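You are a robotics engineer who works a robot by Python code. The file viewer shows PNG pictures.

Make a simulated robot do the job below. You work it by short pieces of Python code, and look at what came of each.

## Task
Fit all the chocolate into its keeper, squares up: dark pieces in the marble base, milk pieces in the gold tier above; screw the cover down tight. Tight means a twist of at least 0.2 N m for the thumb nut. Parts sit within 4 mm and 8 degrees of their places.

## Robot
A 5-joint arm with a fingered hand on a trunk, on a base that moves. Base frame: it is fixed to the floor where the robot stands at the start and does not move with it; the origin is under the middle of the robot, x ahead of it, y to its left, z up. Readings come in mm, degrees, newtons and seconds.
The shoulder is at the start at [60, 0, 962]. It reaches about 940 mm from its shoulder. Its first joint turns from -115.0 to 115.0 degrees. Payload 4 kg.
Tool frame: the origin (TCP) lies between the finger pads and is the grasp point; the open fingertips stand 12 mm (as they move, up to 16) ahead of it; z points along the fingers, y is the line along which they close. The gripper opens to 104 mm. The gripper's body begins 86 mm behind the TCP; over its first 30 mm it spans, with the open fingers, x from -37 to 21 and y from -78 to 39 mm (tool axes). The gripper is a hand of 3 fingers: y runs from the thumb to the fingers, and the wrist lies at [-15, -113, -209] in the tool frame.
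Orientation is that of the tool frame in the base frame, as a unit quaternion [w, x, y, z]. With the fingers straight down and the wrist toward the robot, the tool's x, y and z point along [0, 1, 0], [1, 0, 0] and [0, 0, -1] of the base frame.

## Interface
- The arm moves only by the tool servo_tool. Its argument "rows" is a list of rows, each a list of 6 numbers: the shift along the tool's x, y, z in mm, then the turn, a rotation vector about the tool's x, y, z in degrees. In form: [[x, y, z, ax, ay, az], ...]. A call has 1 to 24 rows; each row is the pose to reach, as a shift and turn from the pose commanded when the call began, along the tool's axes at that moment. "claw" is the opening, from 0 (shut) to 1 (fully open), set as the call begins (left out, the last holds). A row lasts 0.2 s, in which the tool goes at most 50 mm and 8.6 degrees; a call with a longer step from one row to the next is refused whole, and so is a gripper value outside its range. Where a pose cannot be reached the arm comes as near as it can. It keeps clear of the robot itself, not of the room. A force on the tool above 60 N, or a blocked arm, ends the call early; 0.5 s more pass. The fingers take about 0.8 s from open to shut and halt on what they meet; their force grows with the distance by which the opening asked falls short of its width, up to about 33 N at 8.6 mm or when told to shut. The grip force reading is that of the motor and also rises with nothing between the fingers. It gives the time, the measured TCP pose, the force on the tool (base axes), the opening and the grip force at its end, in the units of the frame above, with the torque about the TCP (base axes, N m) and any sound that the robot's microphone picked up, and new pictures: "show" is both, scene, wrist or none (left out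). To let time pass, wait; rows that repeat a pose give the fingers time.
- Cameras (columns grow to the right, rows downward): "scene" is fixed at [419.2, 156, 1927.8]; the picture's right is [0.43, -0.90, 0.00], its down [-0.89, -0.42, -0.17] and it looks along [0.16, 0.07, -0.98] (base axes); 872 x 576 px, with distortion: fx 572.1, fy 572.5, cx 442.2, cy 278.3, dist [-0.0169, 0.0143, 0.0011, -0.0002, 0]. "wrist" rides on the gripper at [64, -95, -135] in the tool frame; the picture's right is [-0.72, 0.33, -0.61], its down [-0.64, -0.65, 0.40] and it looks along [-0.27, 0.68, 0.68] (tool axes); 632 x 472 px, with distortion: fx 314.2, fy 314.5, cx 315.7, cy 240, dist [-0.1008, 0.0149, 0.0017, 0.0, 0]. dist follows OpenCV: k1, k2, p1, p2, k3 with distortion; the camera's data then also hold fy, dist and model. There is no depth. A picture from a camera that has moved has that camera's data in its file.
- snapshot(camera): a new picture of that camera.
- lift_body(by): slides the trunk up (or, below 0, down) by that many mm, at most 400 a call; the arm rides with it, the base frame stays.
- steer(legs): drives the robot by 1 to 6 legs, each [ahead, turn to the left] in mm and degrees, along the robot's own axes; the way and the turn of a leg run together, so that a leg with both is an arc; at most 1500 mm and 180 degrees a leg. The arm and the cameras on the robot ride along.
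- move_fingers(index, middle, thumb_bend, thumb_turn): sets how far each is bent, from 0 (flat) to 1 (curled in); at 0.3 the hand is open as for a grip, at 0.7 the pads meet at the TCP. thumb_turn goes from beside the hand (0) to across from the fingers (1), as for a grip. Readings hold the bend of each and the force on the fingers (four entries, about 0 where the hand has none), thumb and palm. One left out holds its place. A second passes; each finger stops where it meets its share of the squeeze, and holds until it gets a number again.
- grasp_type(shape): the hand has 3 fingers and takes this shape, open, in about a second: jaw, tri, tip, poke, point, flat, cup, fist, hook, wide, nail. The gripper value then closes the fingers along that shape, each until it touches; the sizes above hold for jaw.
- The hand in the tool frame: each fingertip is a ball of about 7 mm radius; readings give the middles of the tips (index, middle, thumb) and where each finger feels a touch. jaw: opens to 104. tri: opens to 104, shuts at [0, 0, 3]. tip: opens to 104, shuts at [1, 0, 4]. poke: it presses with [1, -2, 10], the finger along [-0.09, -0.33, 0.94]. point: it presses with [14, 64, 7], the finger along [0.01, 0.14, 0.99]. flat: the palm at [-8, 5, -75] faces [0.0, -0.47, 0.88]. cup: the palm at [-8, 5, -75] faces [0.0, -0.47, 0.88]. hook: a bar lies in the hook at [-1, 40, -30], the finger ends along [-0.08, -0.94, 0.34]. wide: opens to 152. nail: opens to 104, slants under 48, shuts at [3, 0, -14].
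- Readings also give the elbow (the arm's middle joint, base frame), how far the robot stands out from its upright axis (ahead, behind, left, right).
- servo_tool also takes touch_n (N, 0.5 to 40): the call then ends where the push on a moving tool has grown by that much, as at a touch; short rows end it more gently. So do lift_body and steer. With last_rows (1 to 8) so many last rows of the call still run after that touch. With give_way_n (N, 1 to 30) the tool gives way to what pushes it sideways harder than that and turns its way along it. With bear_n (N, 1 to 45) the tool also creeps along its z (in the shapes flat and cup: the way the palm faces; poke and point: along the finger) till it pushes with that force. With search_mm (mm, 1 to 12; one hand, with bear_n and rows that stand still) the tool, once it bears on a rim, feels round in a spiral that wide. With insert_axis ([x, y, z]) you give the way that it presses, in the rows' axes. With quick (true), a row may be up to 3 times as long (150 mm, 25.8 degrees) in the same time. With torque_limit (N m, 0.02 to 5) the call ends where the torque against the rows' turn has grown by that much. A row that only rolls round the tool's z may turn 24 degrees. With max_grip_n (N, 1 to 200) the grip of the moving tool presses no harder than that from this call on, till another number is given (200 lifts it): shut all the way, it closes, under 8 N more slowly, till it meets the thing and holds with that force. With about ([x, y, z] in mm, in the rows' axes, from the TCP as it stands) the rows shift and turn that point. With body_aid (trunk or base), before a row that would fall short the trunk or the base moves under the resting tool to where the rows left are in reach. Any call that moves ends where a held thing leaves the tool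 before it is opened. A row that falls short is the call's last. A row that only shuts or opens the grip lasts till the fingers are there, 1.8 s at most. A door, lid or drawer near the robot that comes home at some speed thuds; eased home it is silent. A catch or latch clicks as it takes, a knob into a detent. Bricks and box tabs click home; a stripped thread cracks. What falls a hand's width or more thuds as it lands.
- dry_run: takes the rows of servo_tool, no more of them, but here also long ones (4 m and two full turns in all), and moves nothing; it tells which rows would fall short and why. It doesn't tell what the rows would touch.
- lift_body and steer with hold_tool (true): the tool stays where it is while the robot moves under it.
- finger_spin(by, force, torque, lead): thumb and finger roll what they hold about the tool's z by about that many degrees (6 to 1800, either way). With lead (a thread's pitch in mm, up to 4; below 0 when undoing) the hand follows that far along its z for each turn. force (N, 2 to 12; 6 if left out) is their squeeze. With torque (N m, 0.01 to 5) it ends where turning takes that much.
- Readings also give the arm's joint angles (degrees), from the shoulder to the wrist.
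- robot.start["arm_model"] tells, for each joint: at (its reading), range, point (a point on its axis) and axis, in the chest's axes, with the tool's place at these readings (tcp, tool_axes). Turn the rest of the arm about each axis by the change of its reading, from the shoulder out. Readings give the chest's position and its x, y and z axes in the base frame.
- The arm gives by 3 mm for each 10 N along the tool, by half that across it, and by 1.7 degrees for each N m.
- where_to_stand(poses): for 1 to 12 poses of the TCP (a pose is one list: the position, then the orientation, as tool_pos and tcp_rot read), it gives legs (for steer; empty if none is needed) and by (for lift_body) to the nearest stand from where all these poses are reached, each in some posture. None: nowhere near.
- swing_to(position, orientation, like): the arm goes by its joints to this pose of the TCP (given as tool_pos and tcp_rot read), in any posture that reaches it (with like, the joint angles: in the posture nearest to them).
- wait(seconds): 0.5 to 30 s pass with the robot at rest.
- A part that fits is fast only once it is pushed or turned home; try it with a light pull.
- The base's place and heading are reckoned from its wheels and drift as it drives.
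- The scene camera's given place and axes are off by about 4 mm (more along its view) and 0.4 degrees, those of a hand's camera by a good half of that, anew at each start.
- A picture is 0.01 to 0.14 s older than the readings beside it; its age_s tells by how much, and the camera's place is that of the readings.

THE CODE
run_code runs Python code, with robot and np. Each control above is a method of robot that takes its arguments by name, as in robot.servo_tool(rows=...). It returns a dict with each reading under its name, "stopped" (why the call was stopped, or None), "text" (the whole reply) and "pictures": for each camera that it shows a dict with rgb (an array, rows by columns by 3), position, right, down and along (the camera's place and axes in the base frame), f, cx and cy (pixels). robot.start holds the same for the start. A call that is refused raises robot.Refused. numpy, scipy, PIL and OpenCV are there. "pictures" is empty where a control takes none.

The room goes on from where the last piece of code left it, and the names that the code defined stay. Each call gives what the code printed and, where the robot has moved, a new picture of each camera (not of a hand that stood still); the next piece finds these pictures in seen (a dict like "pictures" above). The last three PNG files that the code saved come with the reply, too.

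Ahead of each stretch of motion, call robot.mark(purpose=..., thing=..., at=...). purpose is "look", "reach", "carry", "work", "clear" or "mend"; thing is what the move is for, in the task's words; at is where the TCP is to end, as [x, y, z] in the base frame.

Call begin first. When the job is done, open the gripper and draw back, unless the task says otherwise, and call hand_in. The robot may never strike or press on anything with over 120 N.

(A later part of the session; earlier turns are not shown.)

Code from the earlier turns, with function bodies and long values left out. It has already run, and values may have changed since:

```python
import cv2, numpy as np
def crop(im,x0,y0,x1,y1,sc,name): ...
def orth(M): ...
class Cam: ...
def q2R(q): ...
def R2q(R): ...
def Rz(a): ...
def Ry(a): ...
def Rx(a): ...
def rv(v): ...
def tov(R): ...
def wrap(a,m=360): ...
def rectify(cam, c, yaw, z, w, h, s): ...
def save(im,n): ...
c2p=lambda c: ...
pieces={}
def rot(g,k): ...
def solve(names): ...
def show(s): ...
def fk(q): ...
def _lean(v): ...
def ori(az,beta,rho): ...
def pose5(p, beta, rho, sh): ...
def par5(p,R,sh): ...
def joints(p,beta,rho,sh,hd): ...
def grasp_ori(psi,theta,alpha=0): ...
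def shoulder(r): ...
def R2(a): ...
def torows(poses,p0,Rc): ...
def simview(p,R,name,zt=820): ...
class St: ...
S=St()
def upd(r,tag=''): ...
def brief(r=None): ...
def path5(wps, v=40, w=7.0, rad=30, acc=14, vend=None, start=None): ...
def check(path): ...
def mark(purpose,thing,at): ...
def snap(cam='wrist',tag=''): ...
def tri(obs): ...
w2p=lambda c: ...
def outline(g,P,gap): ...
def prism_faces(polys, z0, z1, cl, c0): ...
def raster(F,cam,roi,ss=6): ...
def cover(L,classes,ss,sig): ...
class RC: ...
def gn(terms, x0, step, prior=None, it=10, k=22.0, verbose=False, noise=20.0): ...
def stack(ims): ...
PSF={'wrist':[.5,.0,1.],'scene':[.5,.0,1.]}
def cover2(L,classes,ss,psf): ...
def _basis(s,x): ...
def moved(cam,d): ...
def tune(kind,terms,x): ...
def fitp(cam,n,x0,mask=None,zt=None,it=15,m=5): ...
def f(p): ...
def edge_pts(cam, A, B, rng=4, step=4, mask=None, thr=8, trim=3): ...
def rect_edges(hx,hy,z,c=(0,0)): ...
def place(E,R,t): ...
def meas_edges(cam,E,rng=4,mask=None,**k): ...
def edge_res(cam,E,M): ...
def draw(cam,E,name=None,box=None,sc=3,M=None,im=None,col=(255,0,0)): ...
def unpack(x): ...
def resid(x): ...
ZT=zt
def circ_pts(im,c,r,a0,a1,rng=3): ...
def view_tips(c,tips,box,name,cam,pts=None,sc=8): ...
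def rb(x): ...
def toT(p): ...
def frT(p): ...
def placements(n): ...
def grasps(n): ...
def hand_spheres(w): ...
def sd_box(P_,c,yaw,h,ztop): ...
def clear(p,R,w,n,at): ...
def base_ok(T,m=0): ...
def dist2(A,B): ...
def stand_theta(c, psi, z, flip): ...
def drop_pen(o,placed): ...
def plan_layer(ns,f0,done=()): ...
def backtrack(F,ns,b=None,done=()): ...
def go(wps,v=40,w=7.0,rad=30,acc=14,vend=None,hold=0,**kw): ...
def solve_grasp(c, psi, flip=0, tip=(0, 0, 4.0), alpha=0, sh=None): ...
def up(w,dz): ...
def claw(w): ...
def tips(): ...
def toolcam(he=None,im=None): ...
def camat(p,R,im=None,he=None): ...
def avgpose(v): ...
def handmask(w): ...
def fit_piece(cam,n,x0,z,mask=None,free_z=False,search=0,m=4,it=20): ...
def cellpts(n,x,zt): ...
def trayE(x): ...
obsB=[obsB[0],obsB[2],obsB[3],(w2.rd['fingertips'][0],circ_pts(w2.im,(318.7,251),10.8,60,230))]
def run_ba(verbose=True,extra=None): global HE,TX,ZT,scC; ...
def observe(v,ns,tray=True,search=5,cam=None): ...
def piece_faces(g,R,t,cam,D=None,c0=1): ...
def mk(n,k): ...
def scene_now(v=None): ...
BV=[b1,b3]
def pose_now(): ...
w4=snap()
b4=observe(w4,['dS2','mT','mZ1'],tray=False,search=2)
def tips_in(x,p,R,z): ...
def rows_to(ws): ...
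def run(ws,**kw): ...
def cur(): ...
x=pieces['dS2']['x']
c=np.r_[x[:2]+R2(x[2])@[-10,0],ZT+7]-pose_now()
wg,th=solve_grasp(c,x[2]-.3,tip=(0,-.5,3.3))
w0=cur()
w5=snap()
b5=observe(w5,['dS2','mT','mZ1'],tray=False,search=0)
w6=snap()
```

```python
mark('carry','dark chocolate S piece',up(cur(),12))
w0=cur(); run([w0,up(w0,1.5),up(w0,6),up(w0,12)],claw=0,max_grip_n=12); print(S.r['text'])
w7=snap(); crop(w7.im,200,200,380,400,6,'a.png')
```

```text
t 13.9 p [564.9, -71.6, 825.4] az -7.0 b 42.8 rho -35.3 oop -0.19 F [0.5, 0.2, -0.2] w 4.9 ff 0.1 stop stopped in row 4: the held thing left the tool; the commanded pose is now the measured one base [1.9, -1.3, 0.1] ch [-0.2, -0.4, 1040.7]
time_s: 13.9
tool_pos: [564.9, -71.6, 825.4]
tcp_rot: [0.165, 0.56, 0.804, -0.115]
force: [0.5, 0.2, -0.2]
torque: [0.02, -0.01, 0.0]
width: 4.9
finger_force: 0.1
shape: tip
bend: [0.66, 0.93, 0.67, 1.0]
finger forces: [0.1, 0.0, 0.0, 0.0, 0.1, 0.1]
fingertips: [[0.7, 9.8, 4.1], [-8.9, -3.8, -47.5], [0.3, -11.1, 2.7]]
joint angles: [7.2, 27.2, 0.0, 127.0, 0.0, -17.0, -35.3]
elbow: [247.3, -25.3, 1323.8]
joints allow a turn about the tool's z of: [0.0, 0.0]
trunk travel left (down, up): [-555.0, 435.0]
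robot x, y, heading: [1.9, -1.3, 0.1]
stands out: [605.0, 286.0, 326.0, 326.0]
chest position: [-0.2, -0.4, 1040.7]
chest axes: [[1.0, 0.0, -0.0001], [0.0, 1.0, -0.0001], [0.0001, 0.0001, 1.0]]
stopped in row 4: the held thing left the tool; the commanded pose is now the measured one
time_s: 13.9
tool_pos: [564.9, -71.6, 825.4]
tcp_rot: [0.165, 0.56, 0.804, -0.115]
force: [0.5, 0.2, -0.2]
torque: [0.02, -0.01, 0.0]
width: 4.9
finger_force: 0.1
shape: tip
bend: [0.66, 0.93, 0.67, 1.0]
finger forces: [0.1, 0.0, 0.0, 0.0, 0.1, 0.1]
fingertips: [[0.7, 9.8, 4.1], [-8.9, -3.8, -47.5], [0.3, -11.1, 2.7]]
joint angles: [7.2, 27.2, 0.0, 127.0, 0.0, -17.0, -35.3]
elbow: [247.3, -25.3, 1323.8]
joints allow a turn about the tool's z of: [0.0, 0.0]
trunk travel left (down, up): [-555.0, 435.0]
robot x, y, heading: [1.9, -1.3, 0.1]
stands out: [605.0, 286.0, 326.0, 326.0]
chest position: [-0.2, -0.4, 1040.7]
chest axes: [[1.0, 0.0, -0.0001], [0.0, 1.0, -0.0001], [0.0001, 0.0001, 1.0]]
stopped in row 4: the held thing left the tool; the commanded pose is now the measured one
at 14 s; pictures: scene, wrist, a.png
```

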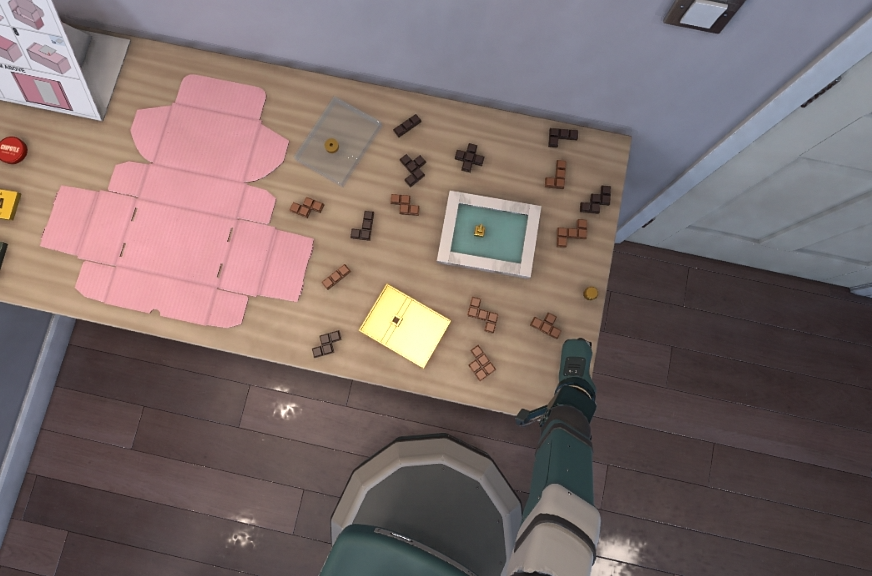

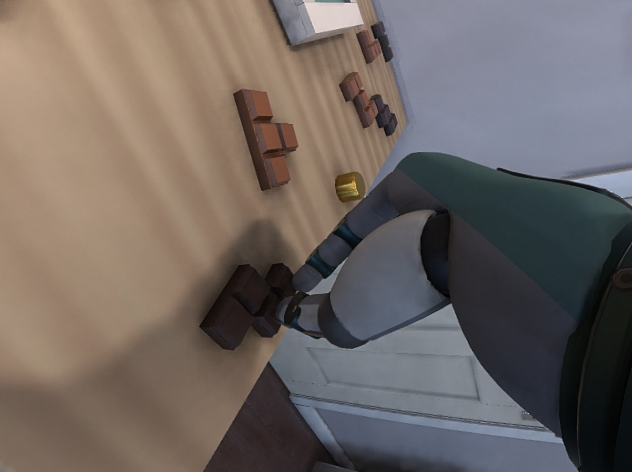

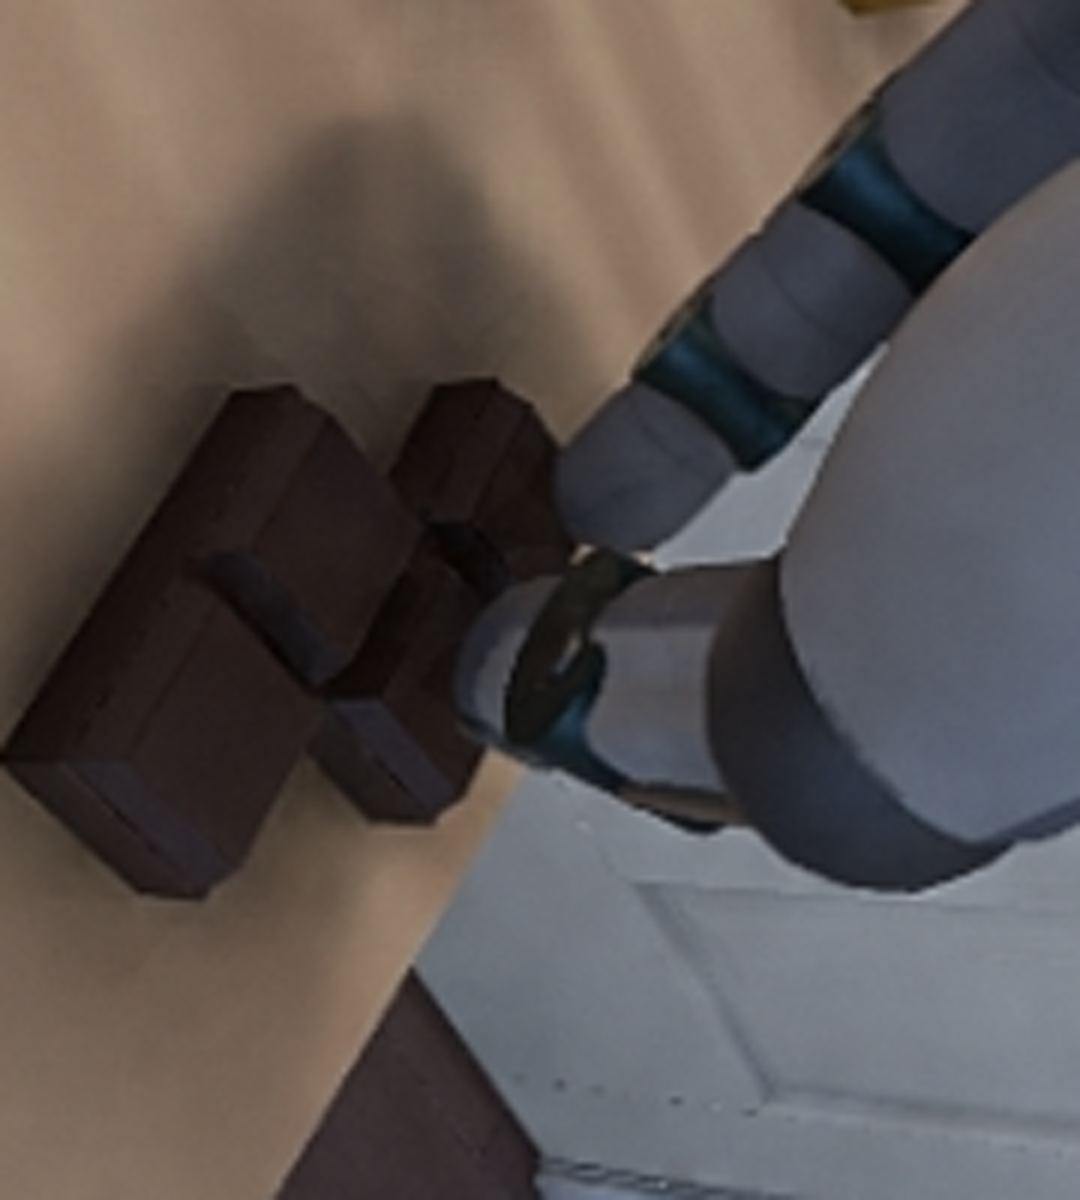

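```python
lib10=r'''
class RC:
    # render and compare, with colours that vary smoothly from place to place
    def __init__(s,cam,faces,x0,mask=None,m=4,ss=6,getcam=None,loc=2.5):
        s.cam=cam; s.faces=faces; s.ss=ss; s.loc=loc; s.getcam=getcam or (lambda x:cam); s.psf=PSF['wrist' if cam.f<400 else 'scene']
        c=s.getcam(x0); F=faces(x0,c); p=c.proj(np.concatenate([f for f,_ in F])); H,W=cam.im.shape[:2]
        s.roi=(max(0,int(p[:,0].min())-m-3),max(0,int(p[:,1].min())-m-3),min(W,int(p[:,0].max())+m+4),min(H,int(p[:,1].max())+m+4))
        a,b,cc,d=s.roi; s.I=cam.im[b:d,a:cc].astype(np.float32); L=raster(F,c,s.roi,1)
        s.classes=[0]+sorted(set(k for _,k in F)); s.m=cv2.dilate((L>0).astype(np.uint8),cv2.getStructuringElement(cv2.MORPH_ELLIPSE,(2*m+1,2*m+1)))>0
        if mask is not None: s.m&=mask[b:d,a:cc]
        s.y=s.I[s.m]; s.w=np.ones(len(s.y)); s.col=None; s.norm=1/np.sqrt(.35+.65*cv2.GaussianBlur(s.I.mean(-1),(0,0),3)[s.m]/110)
    def cov(s,x):
        c=s.getcam(x); return cover2(raster(s.faces(x,c),c,s.roi,s.ss),s.classes,s.ss,s.psf)
    def colours(s,C,local=True):
        A=C[s.m]; Aw=A*s.w[:,None]; fg=s.y[A[:,0]<.5].mean(0) if (A[:,0]<.5).any() else s.y.mean(0)
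        g=np.linalg.solve(Aw.T@Aw+.05*np.eye(A.shape[1]),Aw.T@(s.y*s.w[:,None])+.05*fg[None]); col=np.repeat(g[None],len(A),0)
        if local:
            E=np.zeros_like(s.I); E[s.m]=s.y-A@g
            for k in range(A.shape[1]):
                wt=(np.clip((np.clip(C[...,k],0,1)-.6)/.4,0,1)**2*s.m).astype(np.float32); sg=s.loc*(.7 if k==0 else 1.2)
                if k==0: wt=wt*(cv2.GaussianBlur(np.clip(C[...,0],0,1),(0,0),.8)>.93)
                den=cv2.GaussianBlur(wt,(0,0),sg); col[:,k]+=(cv2.GaussianBlur(E*wt[...,None],(0,0),sg)/(den[...,None]+(.004 if k==0 else .04)))[s.m]
        s.col=col
    def res(s,x,refit=True,local=True):
        C=s.cov(x)
        if refit or s.col is None: s.colours(C,local)
        s.pred=np.einsum('nk,nkc->nc',C[s.m],s.col); s.e=s.pred-s.y; return (s.e*(s.w*s.norm)[:,None]).ravel()
    def reweight(s,k=22.): s.w=1/np.sqrt(1+(s.e**2).sum(1)*s.norm**2/k**2)
    def pic(s,x,sc=6):
        s.res(x); Pm=np.zeros_like(s.I); Pm[s.m]=s.pred; E=np.zeros_like(s.I); E[s.m]=128+3*s.e; g=lambda a:255*(np.clip(a,0,255)/255)**.65
        return cv2.resize(np.clip(np.hstack([g(s.I),g(Pm),E]),0,255),None,fx=sc,fy=sc,interpolation=cv2.INTER_NEAREST)
def gn(terms,x0,step,prior=None,it=10,k=22.,verbose=False,noise=15.,local=True):
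    x=np.array(x0,float); step=np.array(step,float); n=len(x)
    for i in range(it):
        H=np.zeros((n,n)); g=np.zeros(n); cost=0; cnt=0
        for T,idx in terms:
            T.res(x,True,local); T.reweight(k if local else 2.5*k); r=T.res(x,False); J=np.zeros((len(r),len(idx)))
            for a,j in enumerate(idx):
                d=np.zeros(n); d[j]=step[j]; J[:,a]=(T.res(x+d,False)-T.res(x-d,False))/2
            H[np.ix_(idx,idx)]+=J.T@J/noise**2; g[idx]+=J.T@r/noise**2; cost+=(r**2).sum(); cnt+=len(r)
        if prior:
            r=prior(x); J=np.stack([(prior(x+np.eye(n)[j]*step[j])-prior(x-np.eye(n)[j]*step[j]))/2 for j in range(n)],1); H+=J.T@J; g+=J.T@r
        dx=-np.linalg.solve(H+1e-6*np.eye(n),g)*1.5; dx/=max(1,np.abs(dx).max()/5); x+=dx*step
        if verbose: print(i,np.sqrt(cost/cnt),np.abs(dx).max())
        if np.abs(dx).max()<.04: break
    return x,np.sqrt(np.diag(np.linalg.inv(H+1e-6*np.eye(n))))*step,np.sqrt(cost/max(cnt,1))
def fit_piece(cam,n,x0,z,mask=None,free_z=False,search=0,m=4,it=20,yaws=(0,)):
    g=pieces[n]['g']; f=lambda x,c: piece_faces(g,Rz(x[2]),np.array([x[0],x[1],x[3]]),c)
    x0=np.r_[x0[:3],z]; sc=np.linalg.norm(cam.t-[x0[0],x0[1],z])/cam.f; st=[.35*sc,.35*sc,.8*sc,.4*sc]; pr=lambda x:(x[3:4]-z)/2.
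    if search:
        T=RC(cam,lambda x,c:[(p,1) for p,_ in f(x,c)],x0,mask=mask,m=int(search/sc)+4,ss=2); s_=max(1.5,search/6); best=None
        for a in yaws:
            for dx in np.arange(-search,search+.1,s_):
                for dy in np.arange(-search,search+.1,s_):
                    c=(T.res(x0+[dx,dy,a,0],True,False)**2).sum()
                    if best is None or c<best[0]: best=(c,x0+[dx,dy,a,0])
        x0=best[1]
    x0,sd,c=gn([(RC(cam,f,x0,mask=mask,m=m),[0,1,2])],x0,st,it=8,prior=pr,local=False)
    T=RC(cam,f,x0,mask=mask,m=m); x0,sd,c=gn([(T,[0,1,2,3] if free_z else [0,1,2])],x0,st,it=it,prior=pr)
    return x0,sd,c,T
'''
open('lib10.py','w').write(lib10); exec(lib10)
pics=[]
for v in (w4,w5,w6,w7):
    cam=camat(*avgpose(v),v.im); m_=handmask(v.rd['fingertips'])
    a=fit_piece(cam,'mT',pieces['mT']['x'],ZT,m_,True)[0]; x,sd,c,T=fit_piece(cam,'dS2',pieces['dS2']['x'],a[3],m_,True,search=3); print(a,x,sd,c); pics.append(T.pic(x,3))
save(stack(pics),'a.png')
```

```text
[598.98  33.11  -2.56 801.  ] [572.11 -71.66  19.2  800.86] [0.04 0.03 0.03 0.04] 3.037144475529114
[598.77  32.78  -2.5  799.94] [571.67 -72.08  19.19 800.27] [0.03 0.02 0.04 0.03] 3.000608382668579
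[599.18  32.97  -2.51 799.98] [572.15 -72.05  19.31 800.1 ] [0.04 0.03 0.04 0.04] 2.92495006231253
[599.29  33.11  -2.56 800.54] [570.7  -71.33  21.81 800.77] [0.04 0.03 0.03 0.05] 3.0132182781791177
at 14 s; pictures: a.png
```

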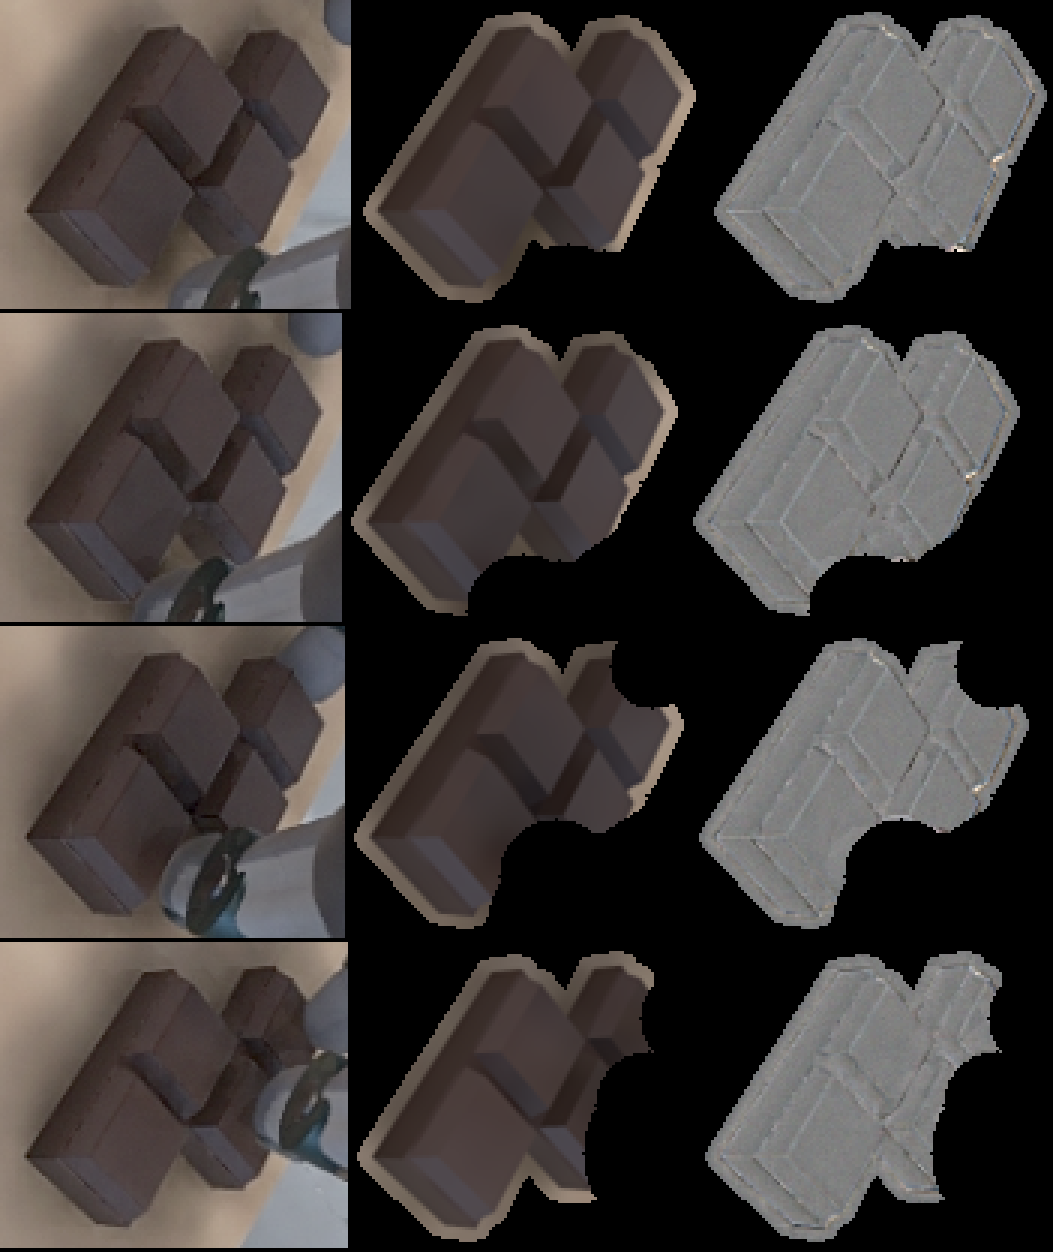

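```python
cam=camat(S.p,S.R,w7.im); m_=handmask(S.r['fingertips'])
xx=fit_piece(cam,'dS2',[570.7,-71.3,21.8],800.7,m_,True,search=2)[0]; print(xx)
c=np.r_[xx[:2]+R2(xx[2])@[-10,.5],xx[3]+9.3]
wg,th=solve_grasp(c,xx[2],tip=(0,-1,3.5),alpha=-1.8); print(wg,th,cur())
mark('mend','dark chocolate S piece',wg)
w0=cur(); run([up(w0,1),up(wg,14),up(wg,13),up(wg,7),up(wg,3),up(wg,1.5)]+[up(wg,d) for d in np.arange(.7,-3,-.7)],claw=claw(48),touch_n=2.0)
w8=snap(); crop(w8.im,200,200,380,400,6,'a.png')
```

```text
[571.73 -70.45  21.9  801.03]
[562.53 -71.98 813.52  45.5  -37.29] -25.61790008349883 [564.9  -71.6  825.4   42.76 -35.25]
t 17.1 p [560.8, -72.5, 813.7] az -7.0 b 45.4 rho -37.3 oop -0.19 F [-0.4, 0.5, -0.3] w 48.8 ff 0.0 stop stopped in row 10: the force on the tool changed by as much as was asked; the commanded pose now lies on the row's line, as far along as the tool got base [1.9, -1.3, 0.1] ch [-0.3, -0.4, 1040.6]
time_s: 17.1
tool_pos: [560.8, -72.5, 813.7]
tcp_rot: [0.192, 0.549, 0.805, -0.113]
force: [-0.4, 0.5, -0.3]
torque: [0.01, 0.01, 0.01]
width: 48.8
finger_force: 0.0
shape: tip
bend: [0.51, 0.93, 0.5, 1.0]
finger forces: [0.0, 0.1, 0.1, 0.1, 0.0, 0.0]
fingertips: [[-0.9, 32.0, 3.7], [-8.9, -3.8, -47.5], [-0.1, -32.3, 2.9]]
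joint angles: [7.2, 29.1, 0.0, 129.0, 0.0, -23.5, -37.3]
elbow: [256.1, -27.4, 1320.4]
joints allow a turn about the tool's z of: [0.0, 0.0]
trunk travel left (down, up): [-555.0, 435.0]
robot x, y, heading: [1.9, -1.3, 0.1]
stands out: [606.0, 286.0, 326.0, 326.0]
chest position: [-0.3, -0.4, 1040.6]
chest axes: [[1.0, 0.0, 0.0], [0.0, 1.0, -0.0001], [0.0, 0.0001, 1.0]]
stopped in row 10: the force on the tool changed by as much as was asked; the commanded pose now lies on the row's line, as far along as the tool got
at 17 s; pictures: scene, wrist, a.png
```

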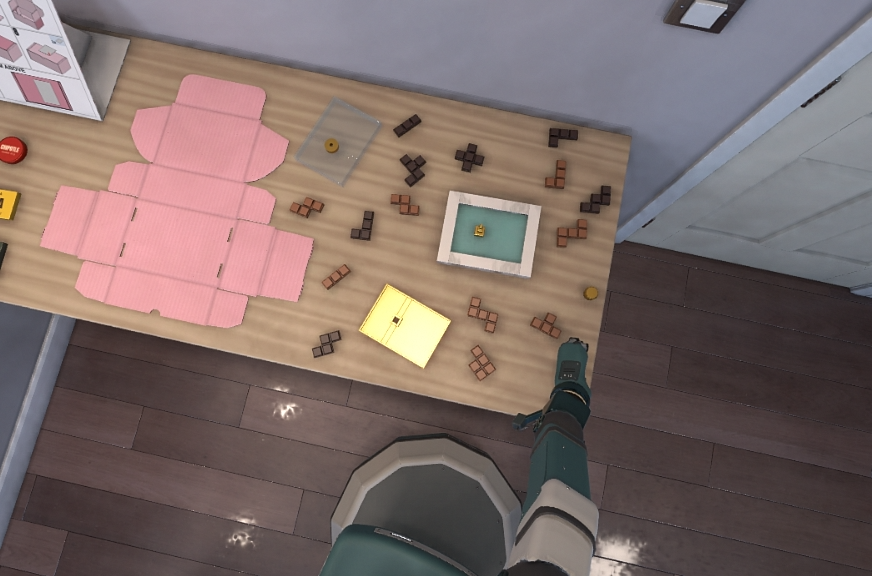

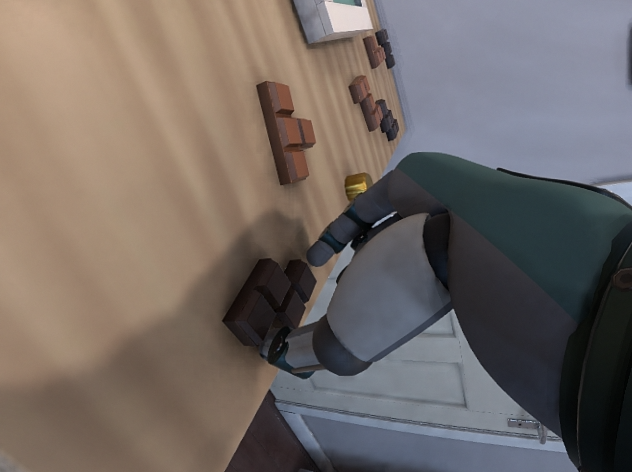

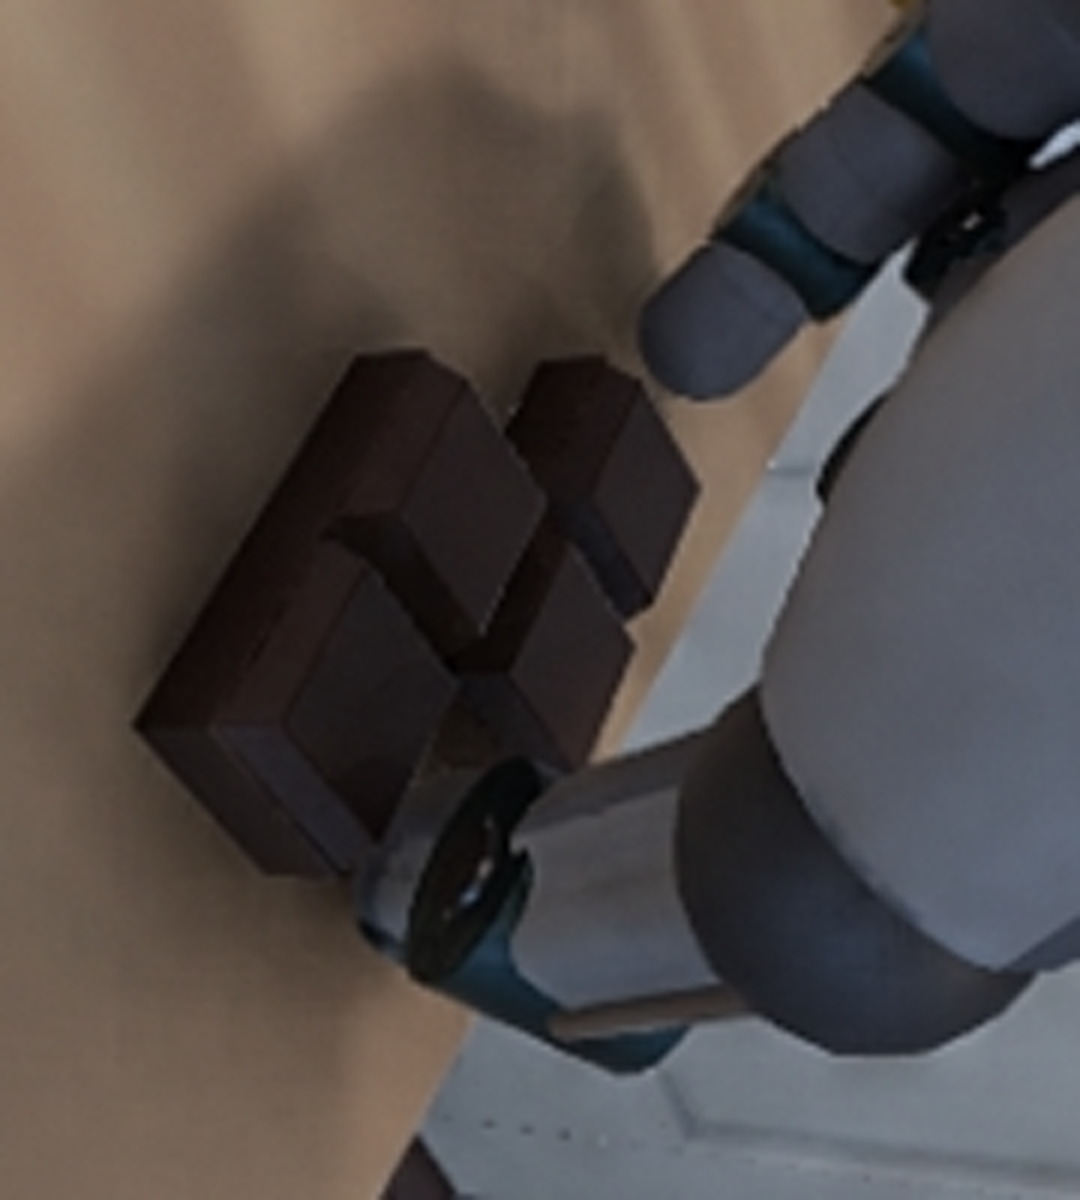

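```python
def piece_now(n,x0,z0,v=None,search=0,yaws=(0,)):
    v=v or snap(); cam=camat(S.p,S.R,v.im); x,sd,c,T=fit_piece(cam,n,x0,z0,handmask(S.r['fingertips']),True,search=search,yaws=yaws); S.T=T; S.fx=x; return x,c
xx,c=piece_now('dS2',xx,xx[3],w8,2); print(xx,c); print(tips_in(xx,S.p,S.R,xx[3]))
DOWN=lambda:[float(v) for v in S.R.T@[0,0,-1]]
run([cur()]*3,bear_n=3,insert_axis=DOWN()); print(S.r['text'])
run([cur()]*3,claw=0,max_grip_n=7,bear_n=3,insert_axis=DOWN()); print(S.r['text'])
w9=snap(); crop(w9.im,200,200,380,400,6,'a.png')
xx,c=piece_now('dS2',xx,xx[3],w9,2); print(xx,c); print(tips_in(xx,S.p,S.R,xx[3]))
```

```text
[570.36 -71.03  21.84 800.97] 3.1000359941828157
[[ 22.65  -0.25  10.71]
 [-14.55  14.79  59.26]
 [-41.63   0.88   9.22]]
t 18.1 p [560.1, -73.2, 813.6] az -7.2 b 45.2 rho -37.2 oop -0.08 F [0.0, 0.6, 2.4] w 48.4 ff 0.1 stop None base [1.9, -1.3, 0.1] ch [-0.4, -0.4, 1040.7]
time_s: 18.1
tool_pos: [560.1, -73.2, 813.6]
tcp_rot: [0.19, 0.55, 0.805, -0.113]
force: [0.0, 0.6, 2.4]
mean force: [-0.41, 1.04, 2.71]
torque: [0.0, 0.13, -0.06]
width: 48.4
finger_force: 0.1
shape: tip
bend: [0.51, 0.93, 0.52, 1.0]
finger forces: [0.0, 0.0, 0.0, 0.0, 3.0, 0.0]
fingertips: [[-0.9, 32.0, 3.7], [-8.9, -3.8, -47.5], [-0.1, -32.3, 2.9]]
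touch: [-, -, [3.0, -36.4, 12.2]]
joint angles: [7.2, 29.1, 0.0, 128.9, 0.0, -23.3, -37.3]
elbow: [256.1, -27.4, 1320.4]
joints allow a turn about the tool's z of: [0.0, 0.0]
trunk travel left (down, up): [-555.0, 435.0]
robot x, y, heading: [1.9, -1.3, 0.1]
stands out: [605.0, 286.0, 326.0, 326.0]
chest position: [-0.4, -0.4, 1040.7]
chest axes: [[1.0, 0.0001, 0.0001], [-0.0001, 1.0, -0.0001], [-0.0001, 0.0001, 1.0]]
t 20.0 p [561.8, -72.6, 813.2] az -7.1 b 45.6 rho -37.4 oop 0.08 F [0.2, -0.5, 2.7] w 33.0 ff 7.2 stop None base [1.9, -1.3, 0.1] ch [-0.5, -0.5, 1040.7]
time_s: 20.0
tool_pos: [561.8, -72.6, 813.2]
tcp_rot: [0.193, 0.549, 0.806, -0.111]
force: [0.2, -0.5, 2.7]
mean force: [-0.53, -0.7, 2.67]
torque: [-0.05, 0.02, 0.03]
width: 33.0
finger_force: 7.2
shape: tip
bend: [0.57, 0.99, 0.57, 1.0]
finger forces: [6.6, 0.0, 0.0, 0.1, 8.0, 0.0]
fingertips: [[0.1, 23.3, 3.6], [-9.9, -4.2, -56.2], [-0.7, -26.0, 3.6]]
touch: [[1.2, 17.9, 5.0], -, [0.1, -21.3, 5.7]]
joint angles: [7.2, 29.2, 0.0, 128.9, 0.0, -23.6, -37.3]
elbow: [255.1, -25.0, 1319.9]
joints allow a turn about the tool's z of: [0.0, 0.0]
trunk travel left (down, up): [-555.0, 435.0]
robot x, y, heading: [1.9, -1.3, 0.1]
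stands out: [601.0, 286.0, 326.0, 326.0]
chest position: [-0.5, -0.5, 1040.7]
chest axes: [[1.0, 0.0, 0.0002], [0.0, 1.0, 0.0], [-0.0002, 0.0, 1.0]]
[570.39 -70.98  21.33 801.07] 3.219585455733244
[[ 14.82   0.39   9.62]
 [-14.75  16.97  66.91]
 [-34.45  -0.83   8.34]]
at 20 s; pictures: scene, wrist, a.png
```

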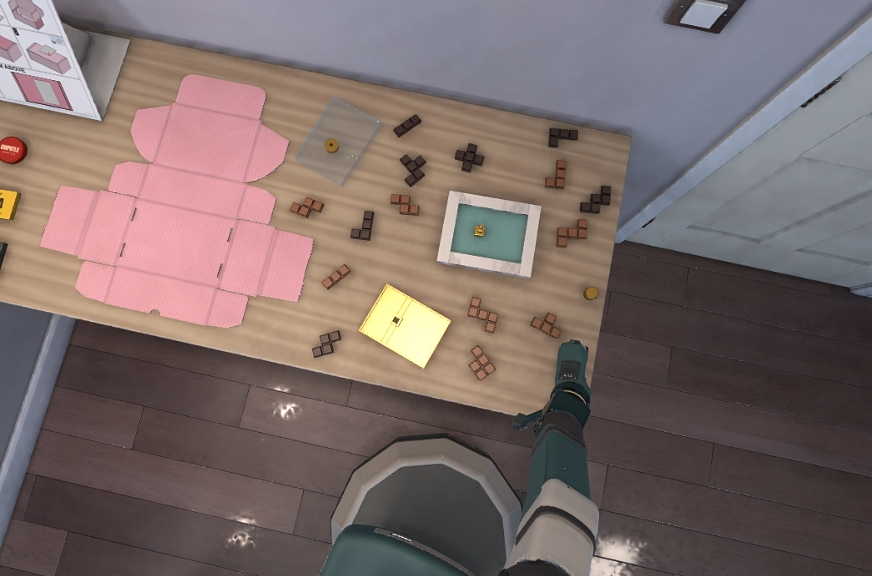

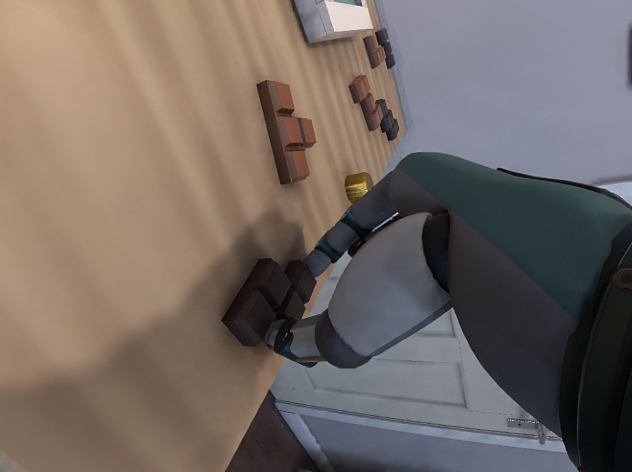

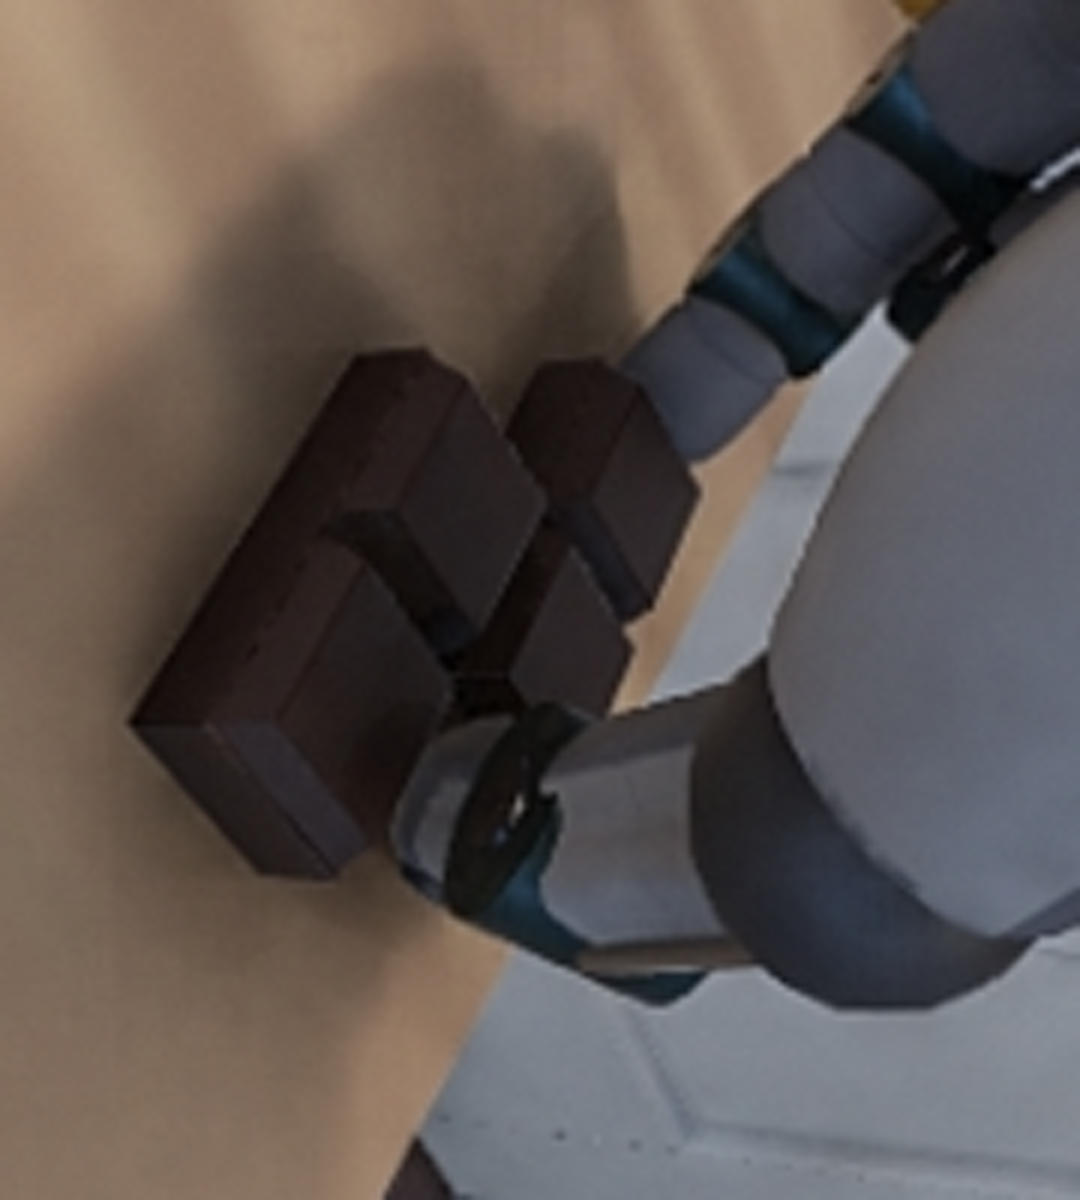

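```python
def held_fit(n,Rp,tp,v,prior_sd=(5,5,5,15,15,15),local_only=False,mask=None):
    # pose of a held piece in the tool frame: (Rp,tp) is the first guess; turn about the TCP
    cam=toolcam(None,v.im); g=pieces[n]['g']; m_=handmask(v.rd['fingertips']) if mask is None else mask
    P0=np.array([0,0,5.]); pose=lambda x:(rv(x[3:])@Rp,rv(x[3:])@(tp-P0)+P0+x[:3])
    f=lambda x,c: piece_faces(g,*pose(x),c); x=np.zeros(6); st=[.2,.2,.2,.5,.5,.5]; pr=lambda x:x/np.array(prior_sd)
    if not local_only: x,sd,c=gn([(RC(cam,f,x,mask=m_,m=5),list(range(6)))],x,st,it=12,prior=pr,local=False)
    for rep in range(2):
        T=RC(cam,f,x,mask=m_); x,sd,c=gn([(T,list(range(6)))],x,st,it=15,prior=pr)
    S.T=T; S.fx=x; return (*pose(x),x,sd,c)
S.Rp=S.R.T@Rz(xx[2]); S.tp=S.R.T@(np.array([xx[0],xx[1],xx[3]])-S.p)
print(held_fit('dS2',S.Rp,S.tp,w9)[2:])
mark('carry','dark chocolate S piece',up(cur(),6))
w0=cur(); run([w0,up(w0,1),up(w0,3),up(w0,6)],claw=0,max_grip_n=4); print(S.r['text'])
w10=snap(); crop(w10.im,200,200,380,400,6,'a.png')
print(held_fit('dS2',S.Rp,S.tp,w10)[2:]); save(S.T.pic(S.fx,4),'b.png')
```

```text
(array([ 0.28, -0.52, -0.61,  0.22,  0.65,  0.1 ]), array([0.03, 0.04, 0.05, 0.08, 0.08, 0.04]), np.float64(3.172393685769355))
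t 21.1 p [561.7, -72.5, 818.8] az -7.2 b 45.6 rho -37.4 oop 0.08 F [-0.1, 0.1, 1.1] w 33.0 ff 2.7 stop None base [1.9, -1.3, 0.1] ch [-0.4, -0.4, 1040.7]
time_s: 21.1
tool_pos: [561.7, -72.5, 818.8]
tcp_rot: [0.193, 0.549, 0.806, -0.111]
force: [-0.1, 0.1, 1.1]
torque: [0.02, -0.02, 0.0]
width: 33.0
finger_force: 2.7
shape: tip
bend: [0.59, 0.98, 0.56, 1.0]
finger forces: [1.8, 0.0, 0.0, 0.0, 1.6, 0.0]
fingertips: [[-0.1, 21.6, 4.6], [-8.6, -3.0, -54.8], [-1.4, -24.7, 2.7]]
touch: [[1.8, 17.4, 7.1], -, [1.5, -18.3, 5.5]]
joint angles: [7.1, 28.3, 0.0, 129.1, 0.0, -22.8, -37.2]
elbow: [250.3, -24.5, 1323.8]
joints allow a turn about the tool's z of: [0.0, 0.0]
trunk travel left (down, up): [-555.0, 435.0]
robot x, y, heading: [1.9, -1.3, 0.1]
stands out: [600.0, 286.0, 326.0, 326.0]
chest position: [-0.4, -0.4, 1040.7]
chest axes: [[1.0, 0.0, 0.0001], [0.0, 1.0, -0.0001], [-0.0001, 0.0001, 1.0]]
(array([ 2.93, -0.31,  4.58, -0.34,  0.55, -0.7 ]), array([0.02, 0.04, 0.05, 0.06, 0.07, 0.03]), np.float64(3.136005250378283))
at 21 s; pictures: scene, wrist, a.png, b.png
```

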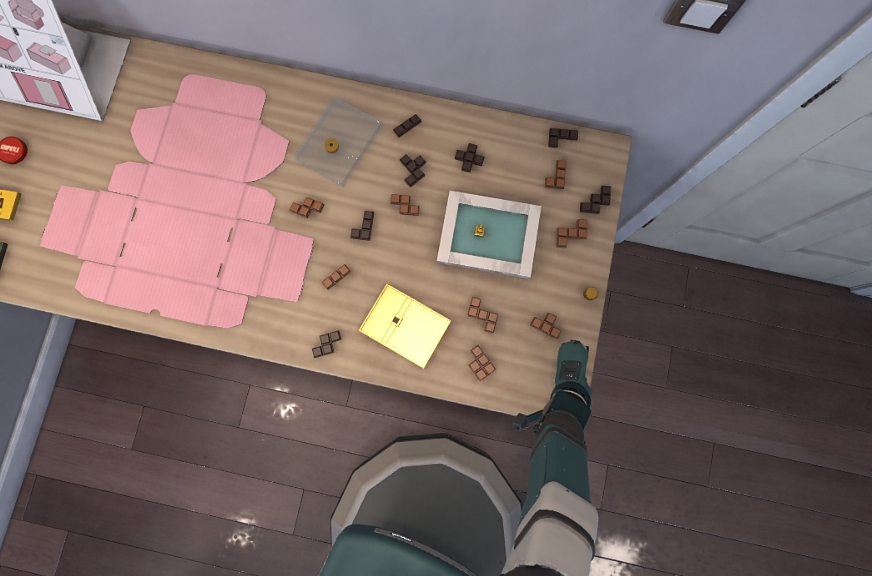

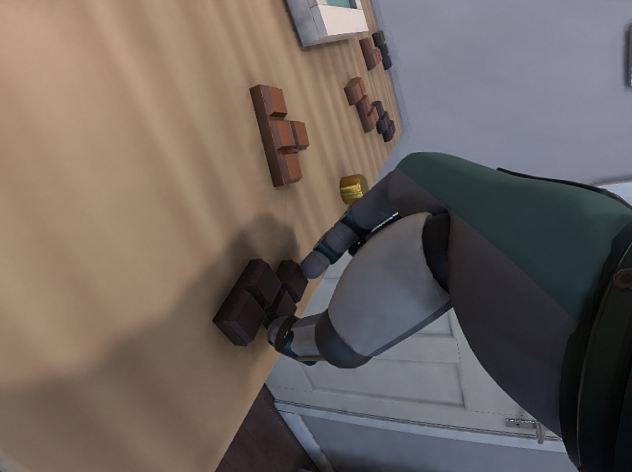

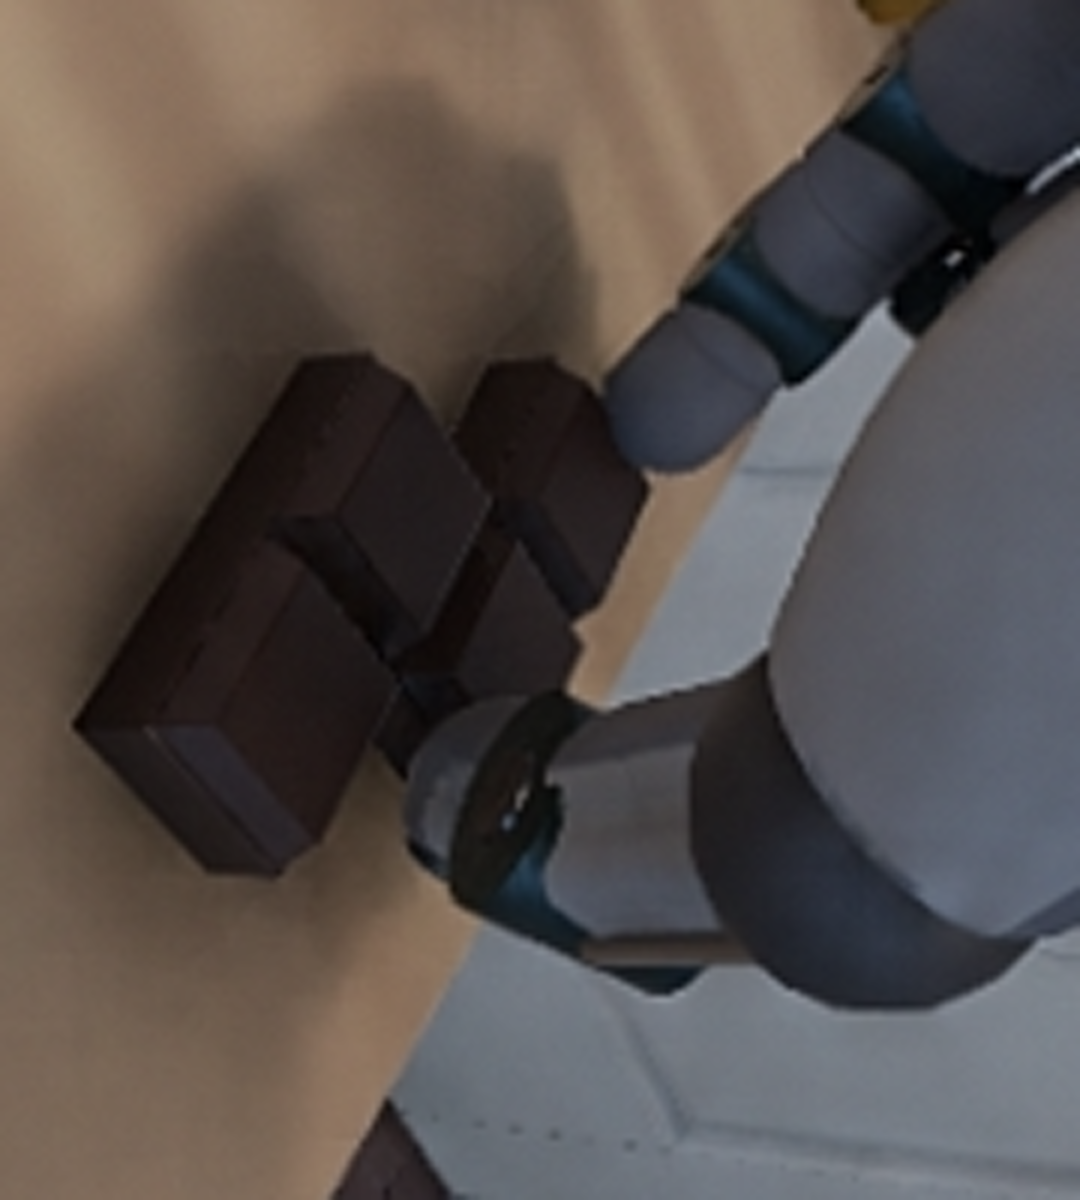

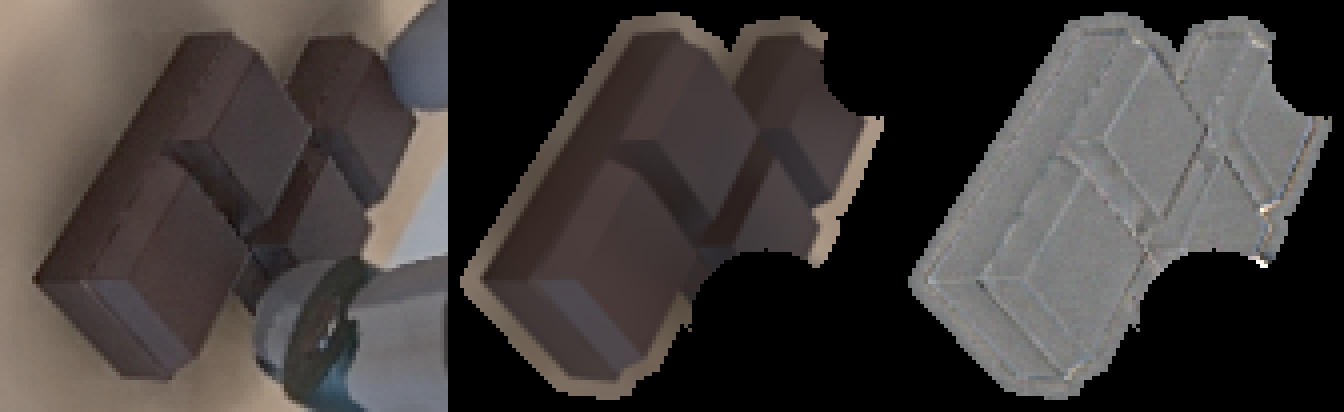

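```python
upd(robot.wait(seconds=1.0)); print(S.r['text'])
w11=snap(); print(held_fit('dS2',S.Rp,S.tp+[2.9,0,4.6],w11)[2:]); crop(w11.im,200,200,380,400,6,'a.png')
```

```text
time_s: 22.1
tool_pos: [561.8, -72.6, 818.8]
tcp_rot: [0.193, 0.549, 0.806, -0.111]
force: [0.0, -0.6, 2.7]
mean force: [-0.16, -0.22, 1.23]
torque: [0.01, 0.0, 0.02]
width: 32.9
finger_force: 2.8
shape: tip
bend: [0.59, 0.97, 0.56, 1.0]
finger forces: [1.8, 0.0, 0.0, 0.0, 1.8, 0.1]
fingertips: [[-0.1, 21.6, 4.6], [-8.8, -3.1, -54.3], [-0.2, -24.0, 1.5]]
touch: [[2.2, 17.9, 6.5], -, [1.0, -19.5, 6.3]]
joint angles: [7.1, 28.3, 0.0, 129.1, 0.0, -22.8, -37.2]
elbow: [250.3, -24.5, 1323.8]
trunk travel left (down, up): [-555.0, 435.0]
robot x, y, heading: [1.9, -1.3, 0.1]
stands out: [600.0, 286.0, 326.0, 326.0]
chest position: [-0.4, -0.4, 1040.7]
chest axes: [[1.0, 0.0, 0.0001], [0.0, 1.0, -0.0001], [-0.0001, 0.0001, 1.0]]
(array([ 0.18, -0.33, -0.25, -0.26,  0.43, -0.66]), array([0.02, 0.04, 0.06, 0.07, 0.08, 0.03]), np.float64(3.0866140012052))
at 22 s; pictures: scene, wrist, a.png
```

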